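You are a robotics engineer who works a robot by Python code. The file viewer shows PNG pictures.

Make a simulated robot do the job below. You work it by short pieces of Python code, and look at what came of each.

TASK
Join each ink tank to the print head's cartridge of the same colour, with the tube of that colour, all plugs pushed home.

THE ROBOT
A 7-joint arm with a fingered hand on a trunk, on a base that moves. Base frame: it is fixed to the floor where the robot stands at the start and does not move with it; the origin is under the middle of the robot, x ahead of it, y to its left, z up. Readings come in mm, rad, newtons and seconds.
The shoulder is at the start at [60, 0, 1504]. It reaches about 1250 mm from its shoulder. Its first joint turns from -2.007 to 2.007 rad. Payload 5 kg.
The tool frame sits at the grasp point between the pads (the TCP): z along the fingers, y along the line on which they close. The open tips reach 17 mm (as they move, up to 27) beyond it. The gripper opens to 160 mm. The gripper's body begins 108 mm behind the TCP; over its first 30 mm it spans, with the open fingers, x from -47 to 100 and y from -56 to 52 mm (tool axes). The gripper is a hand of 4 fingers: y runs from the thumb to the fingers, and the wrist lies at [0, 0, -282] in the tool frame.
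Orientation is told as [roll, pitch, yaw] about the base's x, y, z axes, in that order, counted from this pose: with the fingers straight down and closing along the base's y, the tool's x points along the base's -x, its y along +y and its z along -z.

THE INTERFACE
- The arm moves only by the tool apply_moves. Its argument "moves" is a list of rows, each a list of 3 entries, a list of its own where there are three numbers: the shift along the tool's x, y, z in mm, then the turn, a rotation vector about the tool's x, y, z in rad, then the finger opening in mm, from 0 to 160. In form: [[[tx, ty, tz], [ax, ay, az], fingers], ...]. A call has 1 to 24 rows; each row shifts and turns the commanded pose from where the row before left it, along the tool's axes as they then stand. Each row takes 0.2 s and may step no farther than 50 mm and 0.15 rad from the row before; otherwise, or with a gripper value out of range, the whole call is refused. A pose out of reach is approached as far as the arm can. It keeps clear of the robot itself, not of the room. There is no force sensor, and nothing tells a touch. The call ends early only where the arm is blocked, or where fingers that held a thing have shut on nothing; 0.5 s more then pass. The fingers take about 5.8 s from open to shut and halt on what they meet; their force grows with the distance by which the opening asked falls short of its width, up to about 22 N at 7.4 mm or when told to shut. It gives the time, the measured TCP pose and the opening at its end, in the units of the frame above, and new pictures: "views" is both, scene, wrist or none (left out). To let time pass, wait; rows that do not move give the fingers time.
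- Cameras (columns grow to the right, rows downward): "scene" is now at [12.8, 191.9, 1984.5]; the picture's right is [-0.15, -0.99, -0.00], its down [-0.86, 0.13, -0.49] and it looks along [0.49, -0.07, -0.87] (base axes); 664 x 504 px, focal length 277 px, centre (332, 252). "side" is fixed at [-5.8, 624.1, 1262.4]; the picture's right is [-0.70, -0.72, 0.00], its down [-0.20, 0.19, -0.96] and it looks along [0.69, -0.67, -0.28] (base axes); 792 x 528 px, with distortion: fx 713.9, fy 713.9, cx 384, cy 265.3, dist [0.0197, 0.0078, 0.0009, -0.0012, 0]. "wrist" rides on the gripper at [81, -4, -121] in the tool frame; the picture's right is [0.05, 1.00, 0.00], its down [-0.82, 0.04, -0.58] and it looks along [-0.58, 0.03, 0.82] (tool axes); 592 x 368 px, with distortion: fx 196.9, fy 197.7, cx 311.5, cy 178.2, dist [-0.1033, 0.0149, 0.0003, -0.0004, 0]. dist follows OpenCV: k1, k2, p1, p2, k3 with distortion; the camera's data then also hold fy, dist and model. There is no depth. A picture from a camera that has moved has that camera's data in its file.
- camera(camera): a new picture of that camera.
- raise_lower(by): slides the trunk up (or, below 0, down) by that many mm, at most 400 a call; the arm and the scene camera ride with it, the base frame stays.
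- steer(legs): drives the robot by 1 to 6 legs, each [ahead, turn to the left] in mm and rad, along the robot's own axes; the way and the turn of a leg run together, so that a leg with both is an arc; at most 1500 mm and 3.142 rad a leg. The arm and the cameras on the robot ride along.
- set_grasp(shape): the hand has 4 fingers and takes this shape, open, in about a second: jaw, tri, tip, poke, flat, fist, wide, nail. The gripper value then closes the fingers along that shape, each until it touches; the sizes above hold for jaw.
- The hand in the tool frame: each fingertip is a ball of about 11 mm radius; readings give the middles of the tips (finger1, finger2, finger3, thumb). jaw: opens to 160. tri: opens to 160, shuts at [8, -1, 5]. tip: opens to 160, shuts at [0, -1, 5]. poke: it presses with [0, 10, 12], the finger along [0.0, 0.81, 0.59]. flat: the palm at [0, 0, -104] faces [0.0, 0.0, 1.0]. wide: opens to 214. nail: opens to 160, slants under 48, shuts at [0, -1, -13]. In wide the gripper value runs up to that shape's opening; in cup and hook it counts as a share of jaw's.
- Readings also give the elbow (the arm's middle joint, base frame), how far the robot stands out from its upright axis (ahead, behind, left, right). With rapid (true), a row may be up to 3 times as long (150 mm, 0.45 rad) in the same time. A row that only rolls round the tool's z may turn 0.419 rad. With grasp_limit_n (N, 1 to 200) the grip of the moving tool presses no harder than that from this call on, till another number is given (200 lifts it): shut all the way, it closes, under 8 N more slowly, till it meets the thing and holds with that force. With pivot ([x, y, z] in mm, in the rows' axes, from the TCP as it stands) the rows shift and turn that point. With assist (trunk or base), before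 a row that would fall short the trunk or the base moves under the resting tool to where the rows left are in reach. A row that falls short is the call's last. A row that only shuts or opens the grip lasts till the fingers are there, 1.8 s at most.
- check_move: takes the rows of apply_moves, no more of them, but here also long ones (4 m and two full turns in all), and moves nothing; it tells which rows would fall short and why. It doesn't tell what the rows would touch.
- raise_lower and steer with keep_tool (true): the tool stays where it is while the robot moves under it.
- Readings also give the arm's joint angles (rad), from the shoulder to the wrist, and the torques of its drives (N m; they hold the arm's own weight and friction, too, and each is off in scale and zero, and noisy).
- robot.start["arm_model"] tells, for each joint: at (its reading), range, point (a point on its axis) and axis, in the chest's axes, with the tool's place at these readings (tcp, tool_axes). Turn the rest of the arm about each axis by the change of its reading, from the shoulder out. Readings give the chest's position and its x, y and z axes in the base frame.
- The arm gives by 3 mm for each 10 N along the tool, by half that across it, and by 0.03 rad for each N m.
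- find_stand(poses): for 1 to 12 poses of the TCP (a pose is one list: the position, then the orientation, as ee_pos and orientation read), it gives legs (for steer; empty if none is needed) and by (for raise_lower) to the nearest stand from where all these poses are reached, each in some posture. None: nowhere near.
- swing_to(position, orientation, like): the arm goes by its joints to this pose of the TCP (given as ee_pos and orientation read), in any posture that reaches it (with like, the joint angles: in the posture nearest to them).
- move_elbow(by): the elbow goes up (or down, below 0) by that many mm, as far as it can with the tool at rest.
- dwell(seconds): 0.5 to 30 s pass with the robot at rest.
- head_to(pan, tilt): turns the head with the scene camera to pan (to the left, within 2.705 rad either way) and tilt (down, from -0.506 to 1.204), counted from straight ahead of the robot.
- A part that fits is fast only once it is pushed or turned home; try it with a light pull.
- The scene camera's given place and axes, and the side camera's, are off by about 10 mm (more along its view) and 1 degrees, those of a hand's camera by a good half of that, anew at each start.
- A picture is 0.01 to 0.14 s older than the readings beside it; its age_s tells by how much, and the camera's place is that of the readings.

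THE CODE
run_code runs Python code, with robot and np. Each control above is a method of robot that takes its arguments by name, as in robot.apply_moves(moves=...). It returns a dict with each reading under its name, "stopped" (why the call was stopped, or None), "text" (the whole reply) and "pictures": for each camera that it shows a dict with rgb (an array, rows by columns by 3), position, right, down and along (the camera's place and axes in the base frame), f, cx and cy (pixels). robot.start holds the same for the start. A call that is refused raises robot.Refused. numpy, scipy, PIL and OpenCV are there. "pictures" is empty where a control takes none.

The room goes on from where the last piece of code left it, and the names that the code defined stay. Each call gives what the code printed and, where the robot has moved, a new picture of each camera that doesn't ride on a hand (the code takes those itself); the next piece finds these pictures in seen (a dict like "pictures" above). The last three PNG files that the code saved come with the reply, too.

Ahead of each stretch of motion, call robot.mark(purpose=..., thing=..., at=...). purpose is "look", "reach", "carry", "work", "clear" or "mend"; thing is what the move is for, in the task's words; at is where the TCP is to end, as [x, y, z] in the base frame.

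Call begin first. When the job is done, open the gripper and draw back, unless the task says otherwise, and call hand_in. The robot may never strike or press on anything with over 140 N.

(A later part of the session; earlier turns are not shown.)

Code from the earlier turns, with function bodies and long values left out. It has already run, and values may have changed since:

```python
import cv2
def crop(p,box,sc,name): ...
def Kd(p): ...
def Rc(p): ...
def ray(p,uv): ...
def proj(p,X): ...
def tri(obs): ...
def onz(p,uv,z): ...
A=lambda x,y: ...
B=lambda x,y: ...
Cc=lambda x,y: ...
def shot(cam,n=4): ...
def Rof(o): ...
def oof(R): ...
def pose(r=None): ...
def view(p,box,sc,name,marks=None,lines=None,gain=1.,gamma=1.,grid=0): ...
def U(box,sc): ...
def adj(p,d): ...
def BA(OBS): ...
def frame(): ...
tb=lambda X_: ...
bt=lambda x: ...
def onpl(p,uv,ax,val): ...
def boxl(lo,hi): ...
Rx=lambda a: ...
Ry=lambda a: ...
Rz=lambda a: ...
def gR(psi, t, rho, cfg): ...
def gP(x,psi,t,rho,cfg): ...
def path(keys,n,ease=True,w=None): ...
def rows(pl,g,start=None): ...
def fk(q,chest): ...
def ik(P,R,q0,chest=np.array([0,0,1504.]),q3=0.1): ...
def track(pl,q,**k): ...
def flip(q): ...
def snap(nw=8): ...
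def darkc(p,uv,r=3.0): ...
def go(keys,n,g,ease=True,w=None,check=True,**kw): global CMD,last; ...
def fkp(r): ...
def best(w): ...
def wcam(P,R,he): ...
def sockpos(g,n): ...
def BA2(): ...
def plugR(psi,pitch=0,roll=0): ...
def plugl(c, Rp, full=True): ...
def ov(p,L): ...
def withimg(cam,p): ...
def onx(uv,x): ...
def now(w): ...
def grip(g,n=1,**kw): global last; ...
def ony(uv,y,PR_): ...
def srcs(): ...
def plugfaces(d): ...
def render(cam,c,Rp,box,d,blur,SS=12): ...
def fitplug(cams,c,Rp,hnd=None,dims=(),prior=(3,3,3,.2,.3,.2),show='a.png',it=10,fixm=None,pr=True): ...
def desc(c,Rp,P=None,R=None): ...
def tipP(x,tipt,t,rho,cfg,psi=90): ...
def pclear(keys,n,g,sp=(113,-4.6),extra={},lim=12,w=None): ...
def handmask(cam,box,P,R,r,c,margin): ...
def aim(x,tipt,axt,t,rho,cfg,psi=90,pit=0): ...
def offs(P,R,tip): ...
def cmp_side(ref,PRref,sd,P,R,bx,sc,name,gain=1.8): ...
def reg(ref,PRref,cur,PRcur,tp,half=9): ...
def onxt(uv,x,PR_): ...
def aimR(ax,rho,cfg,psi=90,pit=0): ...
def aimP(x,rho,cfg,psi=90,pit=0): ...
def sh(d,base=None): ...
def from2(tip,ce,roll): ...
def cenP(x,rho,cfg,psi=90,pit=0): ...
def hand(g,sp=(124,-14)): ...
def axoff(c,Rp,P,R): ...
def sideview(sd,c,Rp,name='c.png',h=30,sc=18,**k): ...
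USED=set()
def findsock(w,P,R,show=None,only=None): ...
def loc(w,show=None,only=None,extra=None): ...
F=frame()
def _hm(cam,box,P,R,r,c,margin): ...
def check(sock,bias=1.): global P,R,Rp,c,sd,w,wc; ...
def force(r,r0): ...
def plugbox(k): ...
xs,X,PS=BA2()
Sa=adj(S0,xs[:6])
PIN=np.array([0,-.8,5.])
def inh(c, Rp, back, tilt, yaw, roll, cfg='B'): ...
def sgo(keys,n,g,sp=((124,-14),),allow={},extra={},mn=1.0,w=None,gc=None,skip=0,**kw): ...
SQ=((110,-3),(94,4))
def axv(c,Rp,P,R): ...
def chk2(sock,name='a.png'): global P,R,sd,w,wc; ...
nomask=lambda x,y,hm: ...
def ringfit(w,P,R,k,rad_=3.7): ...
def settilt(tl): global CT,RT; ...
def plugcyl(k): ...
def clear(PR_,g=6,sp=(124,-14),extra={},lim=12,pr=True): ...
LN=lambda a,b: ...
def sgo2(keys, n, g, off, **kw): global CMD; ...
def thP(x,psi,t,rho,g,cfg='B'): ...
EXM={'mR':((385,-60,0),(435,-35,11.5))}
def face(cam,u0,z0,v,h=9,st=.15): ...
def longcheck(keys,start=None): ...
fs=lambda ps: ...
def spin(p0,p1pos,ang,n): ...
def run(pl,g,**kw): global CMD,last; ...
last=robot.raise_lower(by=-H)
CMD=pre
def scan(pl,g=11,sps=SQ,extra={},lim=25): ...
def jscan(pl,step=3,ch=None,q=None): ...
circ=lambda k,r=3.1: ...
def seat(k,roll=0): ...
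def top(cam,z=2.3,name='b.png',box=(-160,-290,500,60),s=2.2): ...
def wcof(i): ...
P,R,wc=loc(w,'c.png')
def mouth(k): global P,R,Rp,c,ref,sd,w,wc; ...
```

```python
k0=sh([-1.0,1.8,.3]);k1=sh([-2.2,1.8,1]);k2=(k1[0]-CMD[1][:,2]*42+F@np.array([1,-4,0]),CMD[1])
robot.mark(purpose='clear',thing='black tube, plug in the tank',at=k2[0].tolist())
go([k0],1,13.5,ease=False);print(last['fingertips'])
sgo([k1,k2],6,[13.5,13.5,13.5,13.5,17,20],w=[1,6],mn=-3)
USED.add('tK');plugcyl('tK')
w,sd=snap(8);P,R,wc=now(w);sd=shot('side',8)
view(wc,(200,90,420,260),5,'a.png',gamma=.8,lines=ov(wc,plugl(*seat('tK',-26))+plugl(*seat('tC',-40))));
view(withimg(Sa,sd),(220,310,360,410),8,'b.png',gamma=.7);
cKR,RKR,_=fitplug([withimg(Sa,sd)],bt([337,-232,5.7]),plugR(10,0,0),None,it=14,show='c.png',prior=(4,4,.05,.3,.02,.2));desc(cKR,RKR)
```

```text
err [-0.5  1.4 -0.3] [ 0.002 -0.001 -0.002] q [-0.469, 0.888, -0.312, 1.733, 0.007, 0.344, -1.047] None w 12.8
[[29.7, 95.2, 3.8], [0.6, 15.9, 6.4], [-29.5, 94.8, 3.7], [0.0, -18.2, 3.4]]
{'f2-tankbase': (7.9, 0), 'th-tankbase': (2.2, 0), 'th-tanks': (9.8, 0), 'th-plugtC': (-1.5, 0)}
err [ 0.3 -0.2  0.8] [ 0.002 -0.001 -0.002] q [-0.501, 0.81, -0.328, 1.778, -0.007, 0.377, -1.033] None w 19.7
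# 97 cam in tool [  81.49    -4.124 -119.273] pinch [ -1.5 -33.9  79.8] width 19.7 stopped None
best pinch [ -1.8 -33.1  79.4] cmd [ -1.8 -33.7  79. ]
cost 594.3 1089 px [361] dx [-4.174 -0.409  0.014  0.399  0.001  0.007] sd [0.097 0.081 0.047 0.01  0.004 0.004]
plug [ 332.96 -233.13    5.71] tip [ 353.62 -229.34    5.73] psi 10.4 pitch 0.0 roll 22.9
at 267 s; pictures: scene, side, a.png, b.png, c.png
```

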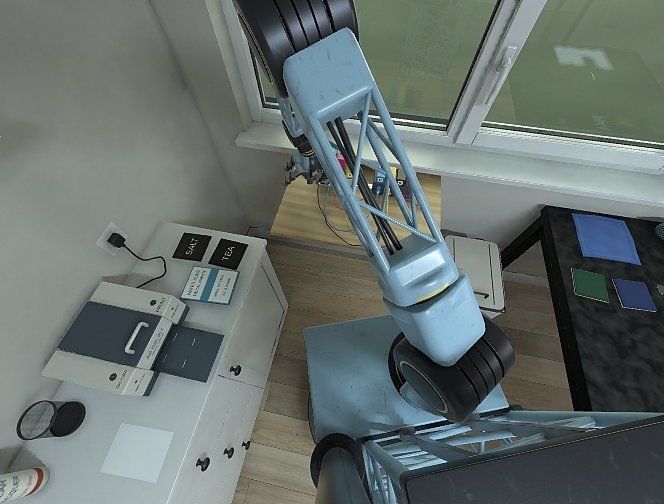

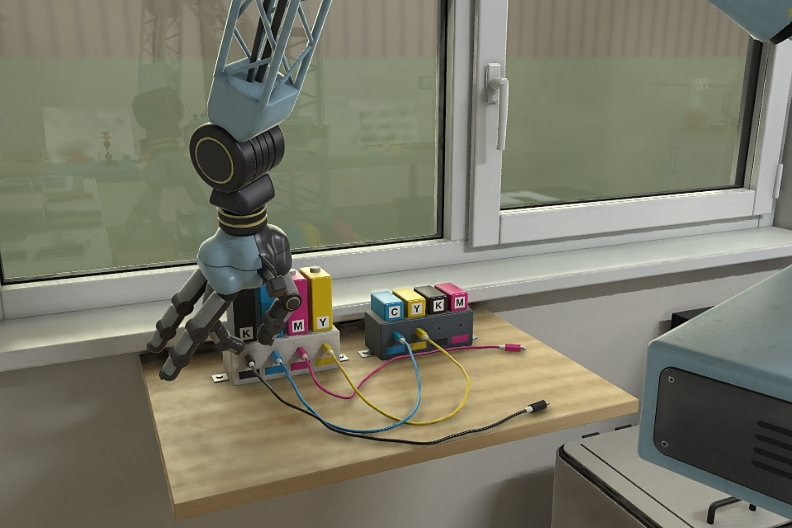

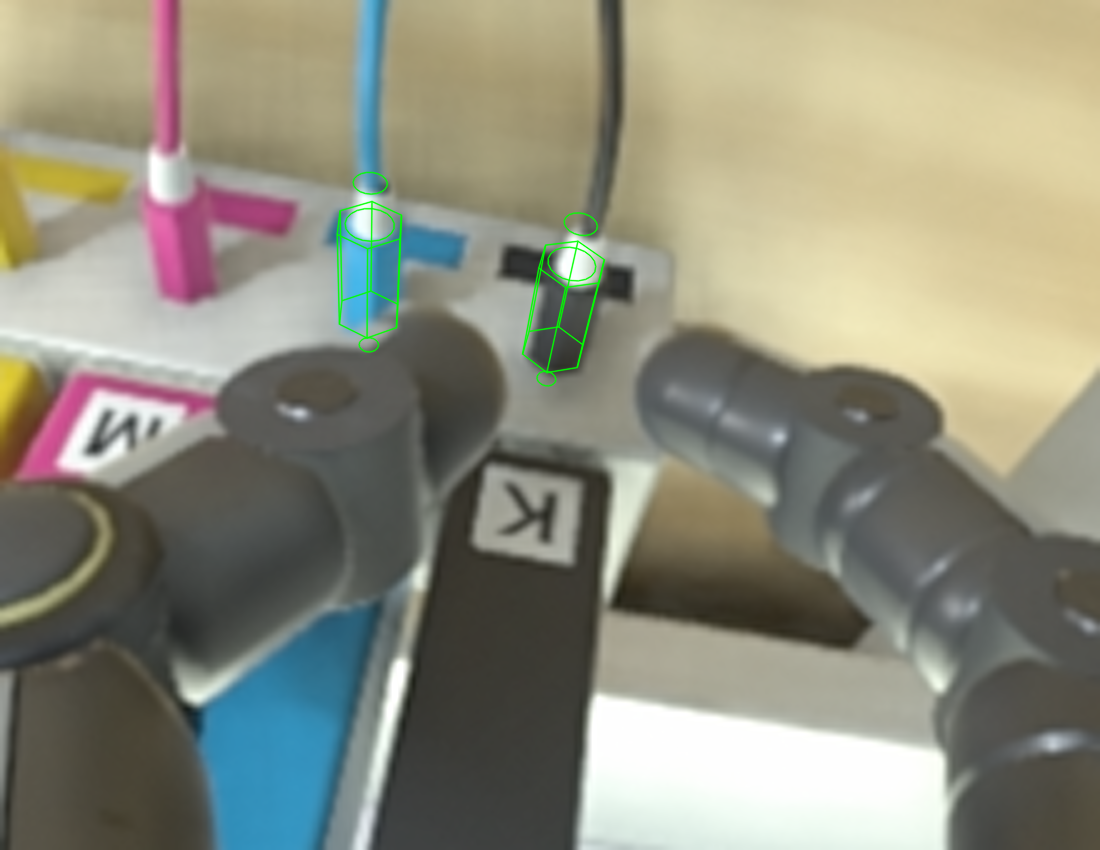

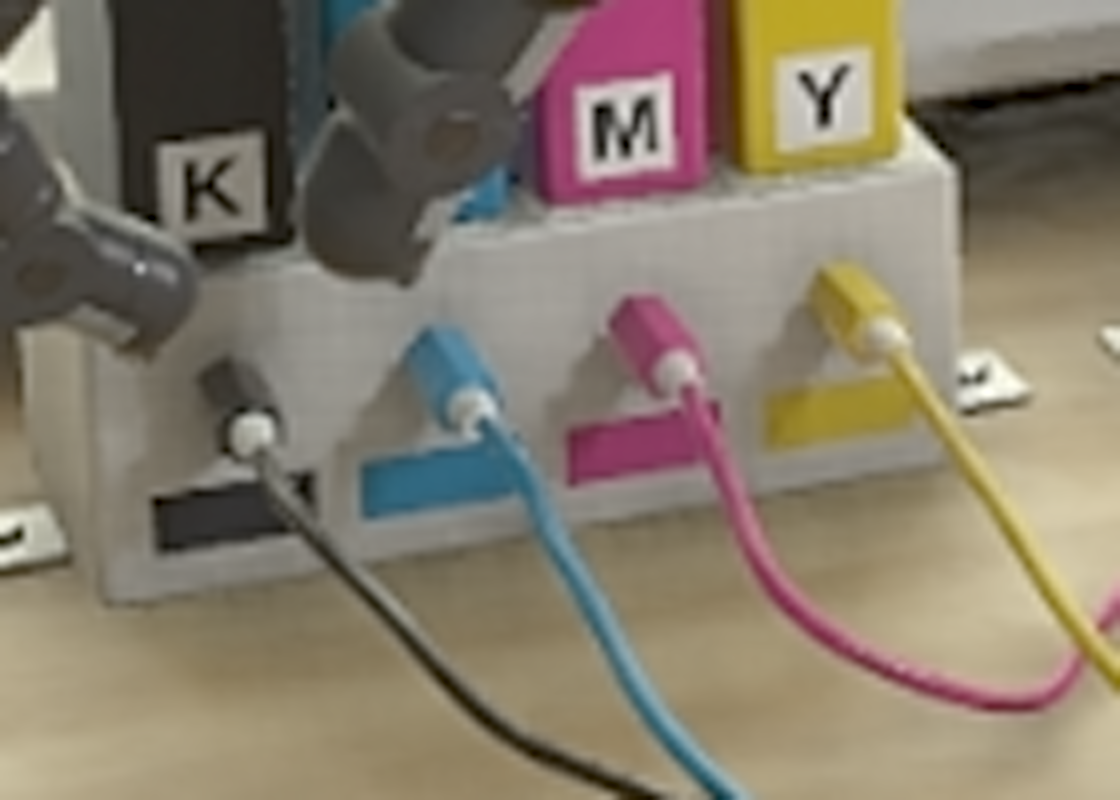

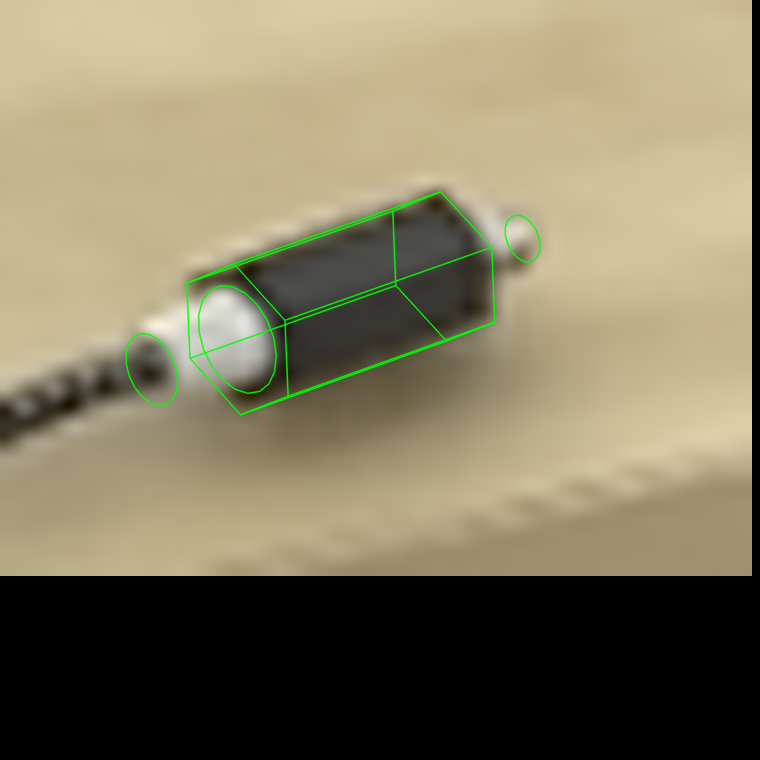

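```python
for tl in (28,32,36,40):
    for rho in (30,35,40,45):
        print(tl,rho,clear(inh(X['hK']-F[:,1]*11.3,plugR(90,0,0),5,tl,0,rho,'A'),5.6,SQ[1],pr=False,lim=7),clear(inh(X['hK']-F[:,1]*11.3,plugR(90,0,0),5,tl,0,rho,'A'),14,(124,-14),pr=False,lim=3))
ch=np.array(last['chest position'])
PS=[gP([311,-237,13.6],-4,10,1,'A'),gP([333,-246,13.6],-10,14,1,'A'),gP([346,-256,6],-12,34,32,'A'),gP([330,-150,200],40,30,34,'A'),gP([305,-16,40],90,34,38,'A'),gP([390,-38,13.6],-25,0,1,'A'),gP([488,-80,12],-15,15,1,'A'),gP([500,-82,-2],-15,20,27,'A'),gP([343,-16,40],90,34,38,'A')]
for dz in(150,300,400):
    print('dz',dz);jscan(PS,1,ch+[0,0,dz],np.array([.2,.7,.1,2,0,.5,1.]))
```

```text
28 30 {'f2-headbase': 4.5, 'th-headbase': 3.4, 'f3-carts': -5.0} {}
28 35 {'f2-headbase': 4.5, 'th-headbase': 3.4, 'f3-carts': 1.3} {}
28 40 {'f2-headbase': 4.5, 'th-headbase': 3.4} {}
28 45 {'f2-headbase': 4.5, 'th-headbase': 3.4} {}
32 30 {'f2-headbase': 4.4, 'th-headbase': 3.5, 'f3-carts': -3.4} {}
32 35 {'f2-headbase': 4.4, 'th-headbase': 3.5, 'f3-carts': 2.8} {}
32 40 {'f2-headbase': 4.4, 'th-headbase': 3.5} {}
32 45 {'f2-headbase': 4.4, 'th-headbase': 3.5} {}
36 30 {'f2-headbase': 4.4, 'th-headbase': 3.5, 'f3-carts': -1.9} {}
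36 35 {'f2-headbase': 4.4, 'th-headbase': 3.5, 'f3-carts': 4.2} {}
36 40 {'f2-headbase': 4.4, 'th-headbase': 3.5} {}
36 45 {'f2-headbase': 4.4, 'th-headbase': 3.5} {}
40 30 {'f2-headbase': 4.3, 'th-headbase': 3.6, 'f3-carts': -0.6} {}
40 35 {'f2-headbase': 4.3, 'th-headbase': 3.6, 'f3-carts': 5.5} {}
40 40 {'f2-headbase': 4.3, 'th-headbase': 3.6} {}
40 45 {'f2-headbase': 4.3, 'th-headbase': 3.6} {}
dz 150
0 [ 0.22  1.03  0.1   2.23 -1.89  0.27  2.18] 0.0 [ 297. -218.  757.] [ 261. -238.  296.]
1 [ 0.22  1.04  0.1   2.22 -1.72  0.32  2.11] 0.0 [ 300. -216.  753.] [ 264. -238.  292.]
2 [-0.09  1.25  0.1   2.22 -1.8   0.92  2.84] 0.0 [ 149. -230.  656.] [ 163. -345.  208.]
3 [ 0.28  0.78  0.1   2.59 -2.86  1.    2.49] 0.0 [ 331. -285.  864.] [ 309. -348.  406.]
4 [ 0.63  1.18  0.1   2.02 -4.01  0.82  2.38] 0.0 [ 489. -200.  688.] [ 451. -176.  228.]
5 [ 0.48  1.09  0.1   1.8  -3.52 -0.26  3.88] 0.0 [ 416. -204.  733.] [388. -42. 300.]
6 [ 0.53  1.1   0.1   1.84 -4.15 -0.42  4.27] 0.0 [ 439. -205.  729.] [415. -65. 289.]
7 [ 0.47  1.16  0.1   2.05 -2.25  0.69  2.53] 0.0 [ 415. -191.  699.] [ 374. -174.  238.]
8 [ 0.7   1.18  0.1   2.01 -4.09  0.81  2.4 ] 0.0 [ 523. -210.  688.] [ 489. -176.  228.]
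dz 300
0 [ 0.23  1.36  0.1   2.01  0.96 -0.33 -0.69] 0.0 [ 295. -172.  753.] [ 261. -238.  296.]
1 [ 0.23  1.37  0.1   2.    1.15 -0.37 -0.77] 0.0 [ 299. -171.  749.] [ 264. -238.  292.]
2 [-0.08  1.56  0.1   1.95  1.29 -0.94 -0.28] 0.0 [ 150. -215.  652.] [ 163. -345.  208.]
3 [ 0.3   1.18  0.1   2.4   0.23 -1.22 -0.63] 0.0 [ 331. -187.  840.] [ 309. -348.  406.]
4 [ 0.63  1.49  0.1   1.77 -0.86 -0.85 -0.82] 0.0 [ 498. -179.  688.] [ 451. -176.  228.]
5 [ 0.48  1.37  0.1   1.59 -0.58  0.19  0.92] 0.0 [ 421. -168.  744.] [388. -42. 300.]
6 [ 0.53  1.39  0.1   1.63 -1.21  0.39  1.31] 0.0 [ 445. -171.  738.] [415. -65. 289.]
7 [ 0.48  1.47  0.1   1.8  -2.33  0.73  2.59] 0.0 [ 421. -165.  699.] [ 374. -174.  238.]
8 [ 0.71  1.49  0.1   1.75 -4.09  0.83  2.34] 0.0 [ 533. -190.  688.] [ 489. -176.  228.]
dz 400
0 [ 0.23  1.56  0.1   1.81  0.93 -0.34 -0.69] 0.0 [ 298. -169.  752.] [ 261. -238.  296.]
1 [ 0.24  1.57  0.1   1.81  1.12 -0.38 -0.77] 0.0 [ 301. -169.  748.] [ 264. -238.  292.]
2 [-0.08  1.75  0.1   1.72  1.29 -0.94 -0.32] 0.0 [ 159. -229.  656.] [ 163. -345.  208.]
3 [ 0.31  1.4   0.1   2.23  0.2  -1.27 -0.64] 0.0 [ 337. -165.  831.] [ 309. -348.  406.]
4 [ 0.63  1.69  0.1   1.55 -0.89 -0.83 -0.8 ] 0.0 [ 495. -189.  688.] [ 451. -176.  228.]
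5 [ 0.48  1.57  0.1   1.4  -0.6   0.19  0.92] 0.0 [ 420. -167.  745.] [388. -42. 300.]
6 [ 0.52  1.59  0.1   1.43 -1.23  0.39  1.31] 0.0 [ 444. -171.  739.] [415. -65. 289.]
7 [ 0.48  1.67  0.1   1.58  0.81 -0.72 -0.57] 0.0 [ 420. -173.  699.] [ 374. -174.  239.]
8 [ 0.71  1.69  0.1   1.53 -0.98 -0.81 -0.78] 0.0 [ 529. -199.  688.] [ 489. -176.  228.]
at 267 s; pictures: none, as the robot has not moved
```

```python
for tl in (20,24):
    for rho in (40,44):
        print(tl,rho,clear(inh(X['hK']-F[:,1]*11.3,plugR(90,0,0),5,tl,0,rho,'A'),5.6,SQ[1],pr=False,lim=12))
PS=[gP([311,-237,13.6],-4,10,1,'A'),gP([333,-246,13.6],-10,14,1,'A'),gP([346,-256,6],-12,24,34,'A'),gP([305,-16,40],90,24,42,'A')]
pz=lambda p:list(map(float,p[0]))+list(map(float,oof(p[1])))
for p in PS:
    try: print(robot.find_stand(poses=[pz(p)])['text'])
    except Exception as e: print(e)
print(last['stands out'],last['trunk travel left (down, up)'],last['chest position'])
sc_=shot('scene',1);print(tb(tri([(sc_,(303,328)),(Sa,(648,343))])[0]),tri([(sc_,(303,328)),(Sa,(648,343))])[1])
```

```text
20 40 {'f2-headbase': 4.6, 'th-headbase': 3.3, 'f2-carts': 11.2, 'f3-carts': 4.2, 'f2-plughY': 10.3}
20 44 {'f2-headbase': 4.6, 'th-headbase': 3.3, 'f2-carts': 11.1, 'f3-carts': 8.6, 'f2-plughY': 11.1}
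24 40 {'f2-headbase': 4.5, 'th-headbase': 3.4, 'f2-carts': 11.6, 'f3-carts': 5.7, 'f2-plughY': 10.3}
24 44 {'f2-headbase': 4.5, 'th-headbase': 3.4, 'f2-carts': 11.3, 'f3-carts': 10.0, 'f2-plughY': 11.2}
legs: []
by: 0.0
legs: []
by: 0.0
legs: []
by: 0.0
legs: []
by: 0.0
[851.0, 310.0, 350.0, 350.0] [-560.0, 430.0] [0.1, 1.2, 1204.2]
[ 116.545 -642.876  281.881] [1.4, 1.4]
at 267 s; pictures: scene, side
```

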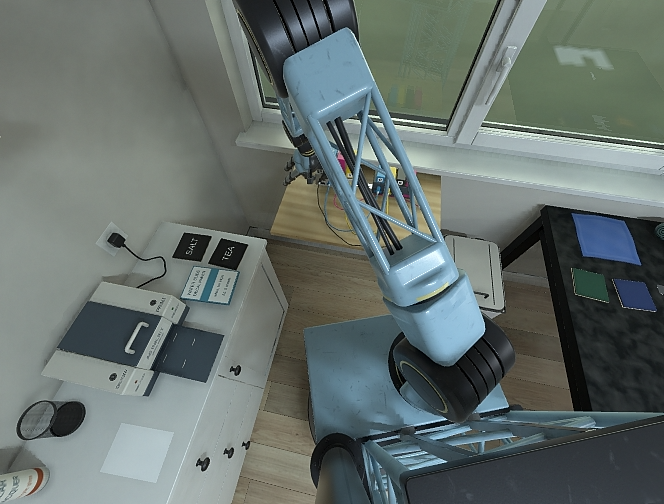

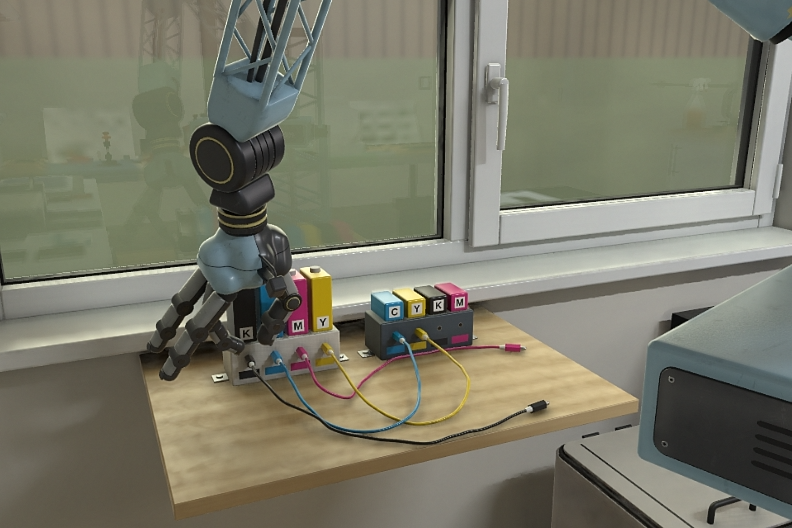

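```python
ch=np.array(last['chest position'])+[0,0,100];q0=np.array(last['joint angles'])
T0=gP([305,-232,70],-4,8,6,'A')
q1,_=ik(*T0,np.array([.2,1,.1,2.2,.7,-.3,-.5]),ch,q3=.1);print(q1)
pl=[fk(q0+(q1-q0)*s,ch)[:2] for s in np.linspace(0,1,15)]
print([tb(p[0]).round(0).tolist() for p in pl]);scan(pl,20,((124,-14),),lim=80)
PS=[gP([311,-237,13.6],-4,8,1,'A'),gP([333,-246,13.6],-10,12,1,'A'),gP([346,-256,6],-12,24,34,'A')];q=jscan(PS,1,ch,q1)
PS=[gP([346,-256,206],-12,24,34,'A'),gP([330,-150,210],40,24,34,'A'),gP([305,-16,40],90,24,42,'A')];jscan(PS,1,ch+[0,0,200],q);
```

```text
[ 0.203  0.783  0.1    2.374  1.285 -0.245 -0.972]
[[-5.0, -34.0, 184.0], [13.0, -44.0, 167.0], [30.0, -53.0, 152.0], [48.0, -62.0, 140.0], [67.0, -70.0, 128.0], [86.0, -79.0, 119.0], [107.0, -89.0, 110.0], [130.0, -99.0, 102.0], [153.0, -111.0, 95.0], [177.0, -125.0, 89.0], [202.0, -141.0, 84.0], [228.0, -159.0, 80.0], [254.0, -181.0, 77.0], [279.0, -205.0, 75.0], [304.0, -232.0, 75.0]]
{'f2-tanks': (36.5, 1), 'th-tanks': (34.4, 0), 'f2-caps': (57.4, 0), 'th-caps': (51.2, 0), 'f3-tanks': (-9.1, 6), 'f3-caps': (14.9, 6), 'f2-tankbase': (76.1, 5), 'f1-tanks': (32.3, 8), 'th-plugtY': (57.8, 6), 'f2-plugtM': (59.9, 6), 'th-plugtM': (68.5, 5), 'f2-plugtC': (71.0, 5), 'f1-caps': (59.3, 8), 'f2-plugtY': (52.9, 7), 'f3-tankbase': (56.8, 9), 'f1-tankbase': (60.7, 10), 'th-table': (55.4, 13), 'f3-plugtY': (75.4, 9), 'f1-plugtM': (70.3, 9), 'th-plughC': (72.8, 9), 'f1-plugtC': (76.2, 8), 'f3-carts': (35.8, 11), 'f2-table': (60.3, 14), 'f1-plugtY': (65.7, 10), 'f2-plughC': (59.4, 10), 'f3-headbase': (55.2, 11), 'f1-headbase': (69.3, 12), 'f1-carts': (61.6, 12), 'f2-plughY': (72.2, 11), 'f3-plughY': (60.7, 12), 'f3-plughC': (62.7, 11), 'f1-plughC': (55.6, 13), 'f1-plughY': (58.1, 14)}
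0 [ 0.23  0.92  0.1   2.29  1.39 -0.22 -1.11] 0.0 [ 310. -246.  759.] [ 271. -238.  298.]
1 [ 0.24  0.92  0.1   2.29  1.54 -0.28 -1.16] 0.0 [ 312. -243.  755.] [ 274. -240.  294.]
2 [-0.05  1.13  0.1   2.41  1.05 -0.94 -0.09] 0.0 [ 178. -236.  665.] [ 202. -374.  224.]
0 [-0.05  1.13  0.1   2.41  1.05 -0.94 -0.09] 0.0 [ 178. -236.  865.] [ 202. -374.  424.]
1 [ 0.37  1.12  0.1   2.42  0.09 -1.12 -0.63] 0.0 [ 369. -195.  867.] [ 334. -337.  428.]
2 [ 0.66  1.47  0.1   1.68 -1.23 -0.73 -0.48] 0.0 [ 513. -183.  694.] [ 480. -133.  235.]
at 267 s; pictures: none, as the robot has not moved
```

```python
T0=gP([309,-236,36],-4,8,2,'A')
robot.mark(purpose='reach',thing='black tube, plug for the print head',at=T0[0].tolist())
z0=last['chest position'][2];last=robot.raise_lower(by=100);print(last['chest position'],last['stopped']);CMD=sh([0,0,100])
P,R=pose();print((P-CMD[0])@F)
K=[gP([85,-150,155],88,22,2,'A'),gP([200,-220,112],52,18,14,'A')]
pl=path([CMD]+K+[T0],20);scan(pl,20,((124,-14),),lim=60);jscan(pl,2)
sgo(K,11,[20]*2+[4.5]*9,mn=5)
```

```text
[0.2, -0.5, 1304.8] None
[ 0.309  0.583 -0.298]
{'f2-tanks': (48.5, 0), 'th-tanks': (45.8, 0), 'th-table': (23.2, 19), 'f2-table': (24.8, 19), 'f1-plughC': (46.2, 17), 'f1-plughY': (26.8, 19), 'f1-table': (44.0, 19), 'f3-table': (52.3, 19)}
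1 [-0.18  0.73  0.1   1.94 -0.93  0.36 -0.18] 0.0 [ 179. -354.  834.] [  13. -168.  444.]
3 [-0.17  0.67  0.1   2.15 -1.54  0.26  0.53] 0.0 [ 193. -368.  853.] [  65. -232.  429.]
5 [-0.14  0.66  0.1   2.3  -2.1   0.3   1.24] 0.0 [ 203. -368.  858.] [ 109. -276.  414.]
7 [-0.1   0.67  0.1   2.4  -2.38  0.37  1.72] 0.0 [ 213. -358.  854.] [ 149. -307.  399.]
9 [-0.04  0.7   0.1   2.47 -2.55  0.45  2.08] 0.0 [ 227. -339.  843.] [ 186. -326.  382.]
11 [ 0.01  0.73  0.1   2.48 -2.51  0.44  2.23] 0.0 [ 238. -323.  832.] [ 205. -323.  370.]
13 [ 0.06  0.76  0.1   2.45 -2.39  0.39  2.27] 0.0 [ 252. -307.  821.] [ 219. -309.  359.]
15 [ 0.12  0.8   0.1   2.42 -2.22  0.32  2.27] 0.0 [ 271. -289.  808.] [ 236. -289.  346.]
17 [ 0.18  0.84  0.1   2.36 -1.97  0.26  2.16] 0.0 [ 293. -272.  792.] [ 255. -262.  331.]
19 [ 0.22  0.87  0.1   2.32 -1.71  0.22  2.  ] 0.0 [ 308. -260.  781.] [ 268. -242.  320.]
{}
err [1.4 2.1 1.4] [-0.001 -0.001  0.002] q [-0.253, 0.721, -0.148, 2.485, 0.265, -0.412, -0.604] None w 5.1
at 272 s; pictures: scene, side
```

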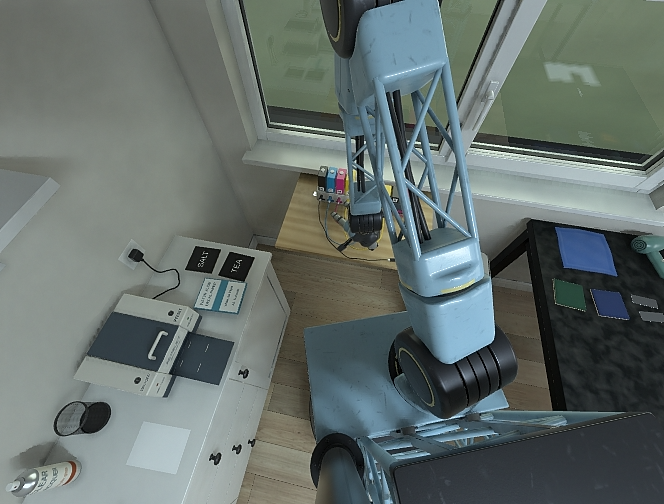

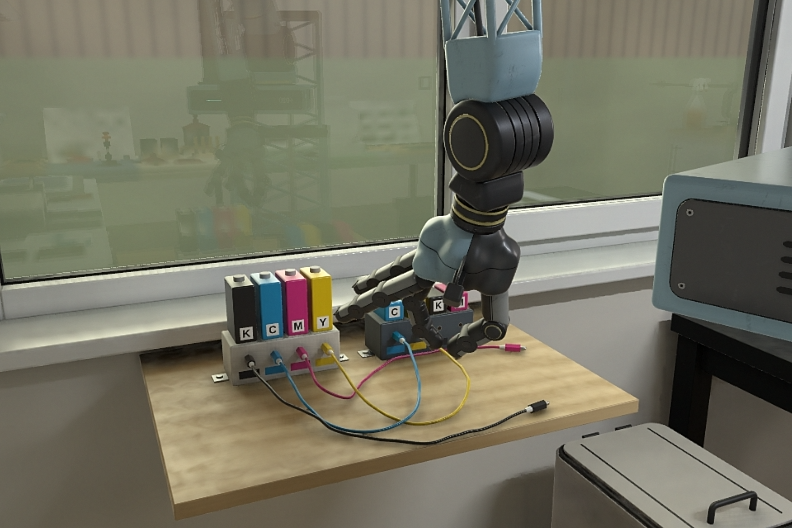

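```python
T0=gP([309,-237,34],-3,12,3,'A')
sgo([gP([280,-236,72],16,14,8,'A'),T0],11,4.5,mn=5)
w,sd=snap(8);P,R,wc=now(w);print(last['fingertips'],tb(np.array(last['elbow'])));sd=shot('side',8)
c,Rp,d=fitplug([wc,withimg(Sa,sd)],cKR,RKR,(P,R,last),it=10,show='a.png',prior=(4,4,1,.1,.05,.2));desc(c,Rp,P,R)
EDG=[LN([280,-259.3,0],[481.4,-259.3,0])]
view(wc,(160,40,460,270),4.5,'b.png',gamma=.8,lines=ov(wc,EDG+plugl(cKR,RKR)));
```

```text
{}
err [2.1 0.7 0.4] [-0.     0.001 -0.003] q [-0.164, 0.899, -0.258, 2.313, 0.686, -0.019, -0.264] None w 5.1
# 98 cam in tool [  82.178   -5.37  -120.614] pinch [ 311.1 -236.3   34.4] width 5.1 stopped None
best pinch [ 310.9 -237.1   33.8] cmd [ 309. -237.   34.]
[[30.2, 125.2, -15.2], [0.0, 12.9, 5.9], [-30.1, 124.5, -14.0], [0.6, -14.9, 4.8]] [ 171.086 -298.825  767.183]
cost 616.3 1644 px [291, 255] dx [0.298 0.565 0.217 0.081 0.005 0.014] sd [0.054 0.048 0.063 0.015 0.003 0.003]
plug [ 333.17 -232.65    6.13] tip [ 353.77 -228.55    6.18] psi 11.2 pitch 0.1 roll 27.5
  in tool [-15.72   3.28  36.83] tip [-35.6    8.4   41.27] tilt 12.2 yaw 14.1
at 274 s; pictures: scene, side, a.png, b.png
```

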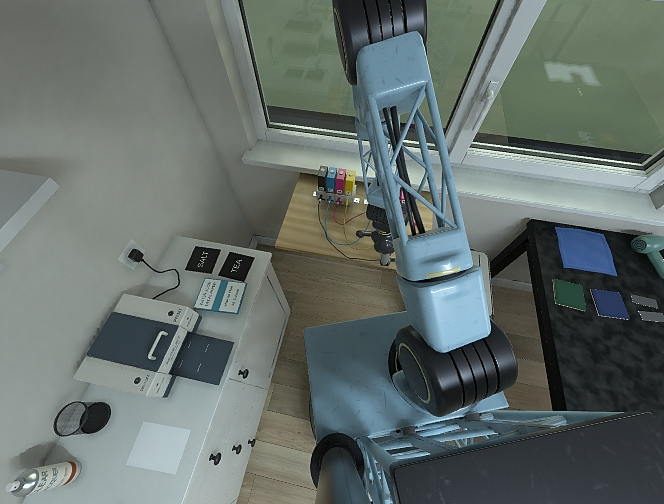

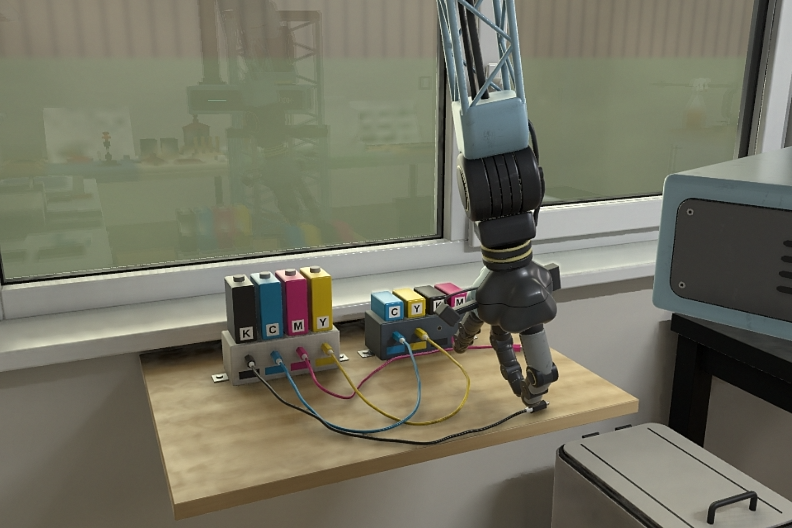

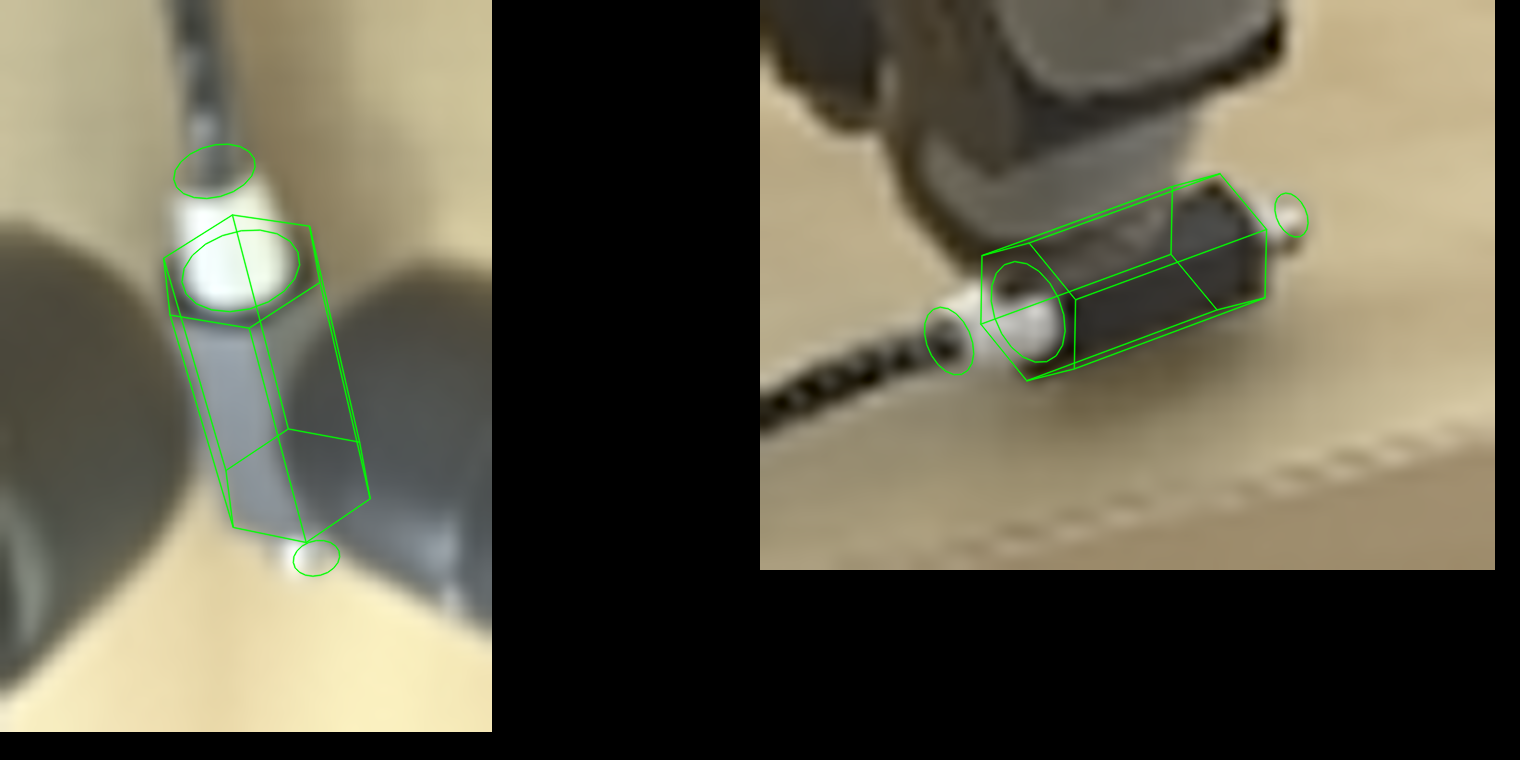

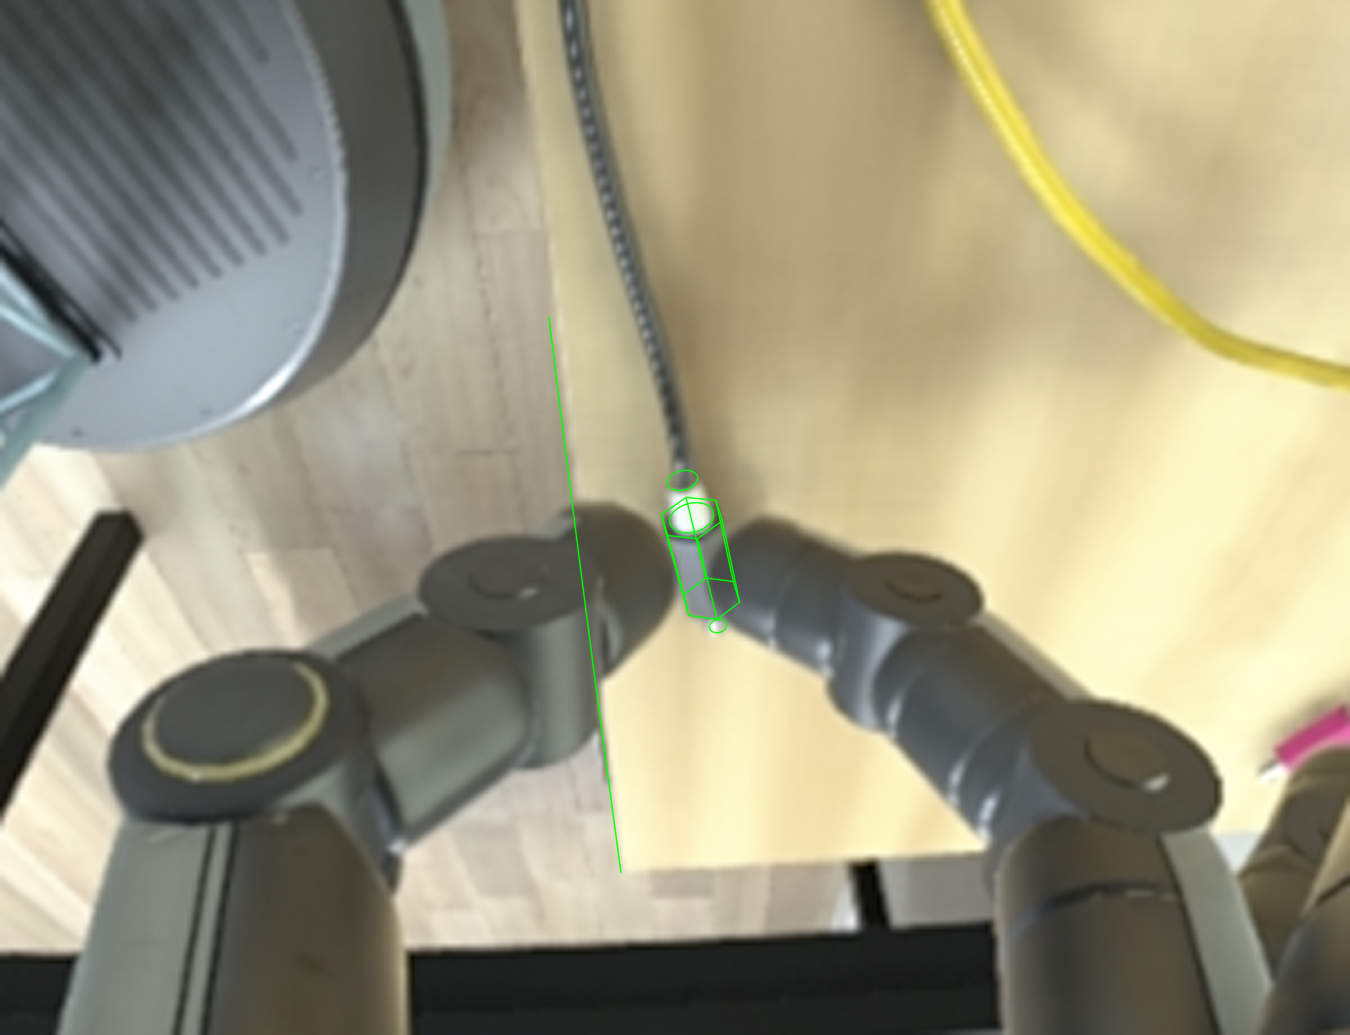

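```python
def edgev(cam,us,v0=-259.3,hw=6):
    out=[]
    for u_ in us:
        vv=np.linspace(v0-hw,v0+hw,49);pr_=0
        for du in(-2,-1,0,1,2):
            q=proj(cam,bt(np.c_[np.full(49,u_+du),vv,0*vv])).astype(np.float32);px=cv2.remap(cam['rgbf'],q[None,:,0],q[None,:,1],cv2.INTER_LINEAR)[0];pr_=pr_+px[:,1]*2-px[:,2]*1.5
        g=np.abs(np.gradient(pr_));g=np.maximum(g-.5*g.max(),0);out.append(round(float((g*vv).sum()/g.sum()),1))
    return out
print(edgev(wc,[240,255,270,285,300,310]))
cKR,RKR=c,Rp
OFF=offs(P,R,PIN);print(OFF);ref=dict(w['r']);OFF=OFF*[.7,1,1]
PT=[([310.5,-237,21],-2,12.5,2),([311,-237,13.8],-2,13,1.5),([318,-237.6,13.8],-5,14,1.5),([334,-244,13.8],-11,18,1.5)]
K=[gP(np.array(x)+OFF,ps,t,rho,'A') for x,ps,t,rho in PT]
robot.mark(purpose='carry',thing='black tube, plug for the print head',at=K[-1][0].tolist())
sgo2(K,13,4.5,OFF,mn=.5,w=[2.5,2,2,4.5],extra=EXM)
w,sd=snap(8);P,R,wc=now(w);print(last['fingertips'],force(last,ref));sd=shot('side',8)
c,Rp,d=fitplug([wc,withimg(Sa,sd)],bt([351,-246,6]),plugR(-8,0,40),(P,R,last),it=14,show='a.png',prior=(4,4,.5,.3,.03,.2));desc(c,Rp,P,R)
view(wc,(160,40,460,270),4.5,'c.png',gamma=.8,lines=ov(wc,EDG));top(withimg(Sa,sd));print(edgev(wc,[255,270,285,300,310,320]))
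```

```text
[-258.6, -257.8, -258.0, -258.3, -258.3, -258.0]
[-1.941  0.07   0.247]
{'th-table': (1.4, 5), 'f2-table': (2.2, 5)}
err [0.4 1.8 1.8] [ 0.001  0.002 -0.004] q [-0.314, 1.005, -0.421, 2.253, 0.757, 0.122, -0.148] None w 3.5
# 99 cam in tool [  80.609   -5.533 -120.11 ] pinch [ 333.1 -242.1   15.8] width 3.5 stopped None
best pinch [ 333.9 -242.6   15.5] cmd [ 332.6 -243.9   14. ]
[[30.2, 125.2, -15.2], [0.0, 12.9, 5.9], [-30.1, 124.5, -14.0], [0.2, -14.0, 4.3]] [ 5.6 -2.5 -0.3]
cost 468.2 1170 px [260, 128] dx [-1.108  1.784 -2.204  0.763  0.088  0.105] sd [0.088 0.073 0.088 0.016 0.005 0.006]
plug [ 350.29 -243.09    5.46] tip [ 371.26 -243.42    6.51] psi -0.9 pitch 2.9 roll 83.0
  in tool [-12.37   1.55  19.56] tip [-32.33   5.21  24.96] tilt 14.9 yaw 10.0
[-257.8, -260.3, -257.3, -257.5, -256.9, -256.6]
at 277 s; pictures: scene, side, a.png, c.png, b.png
```

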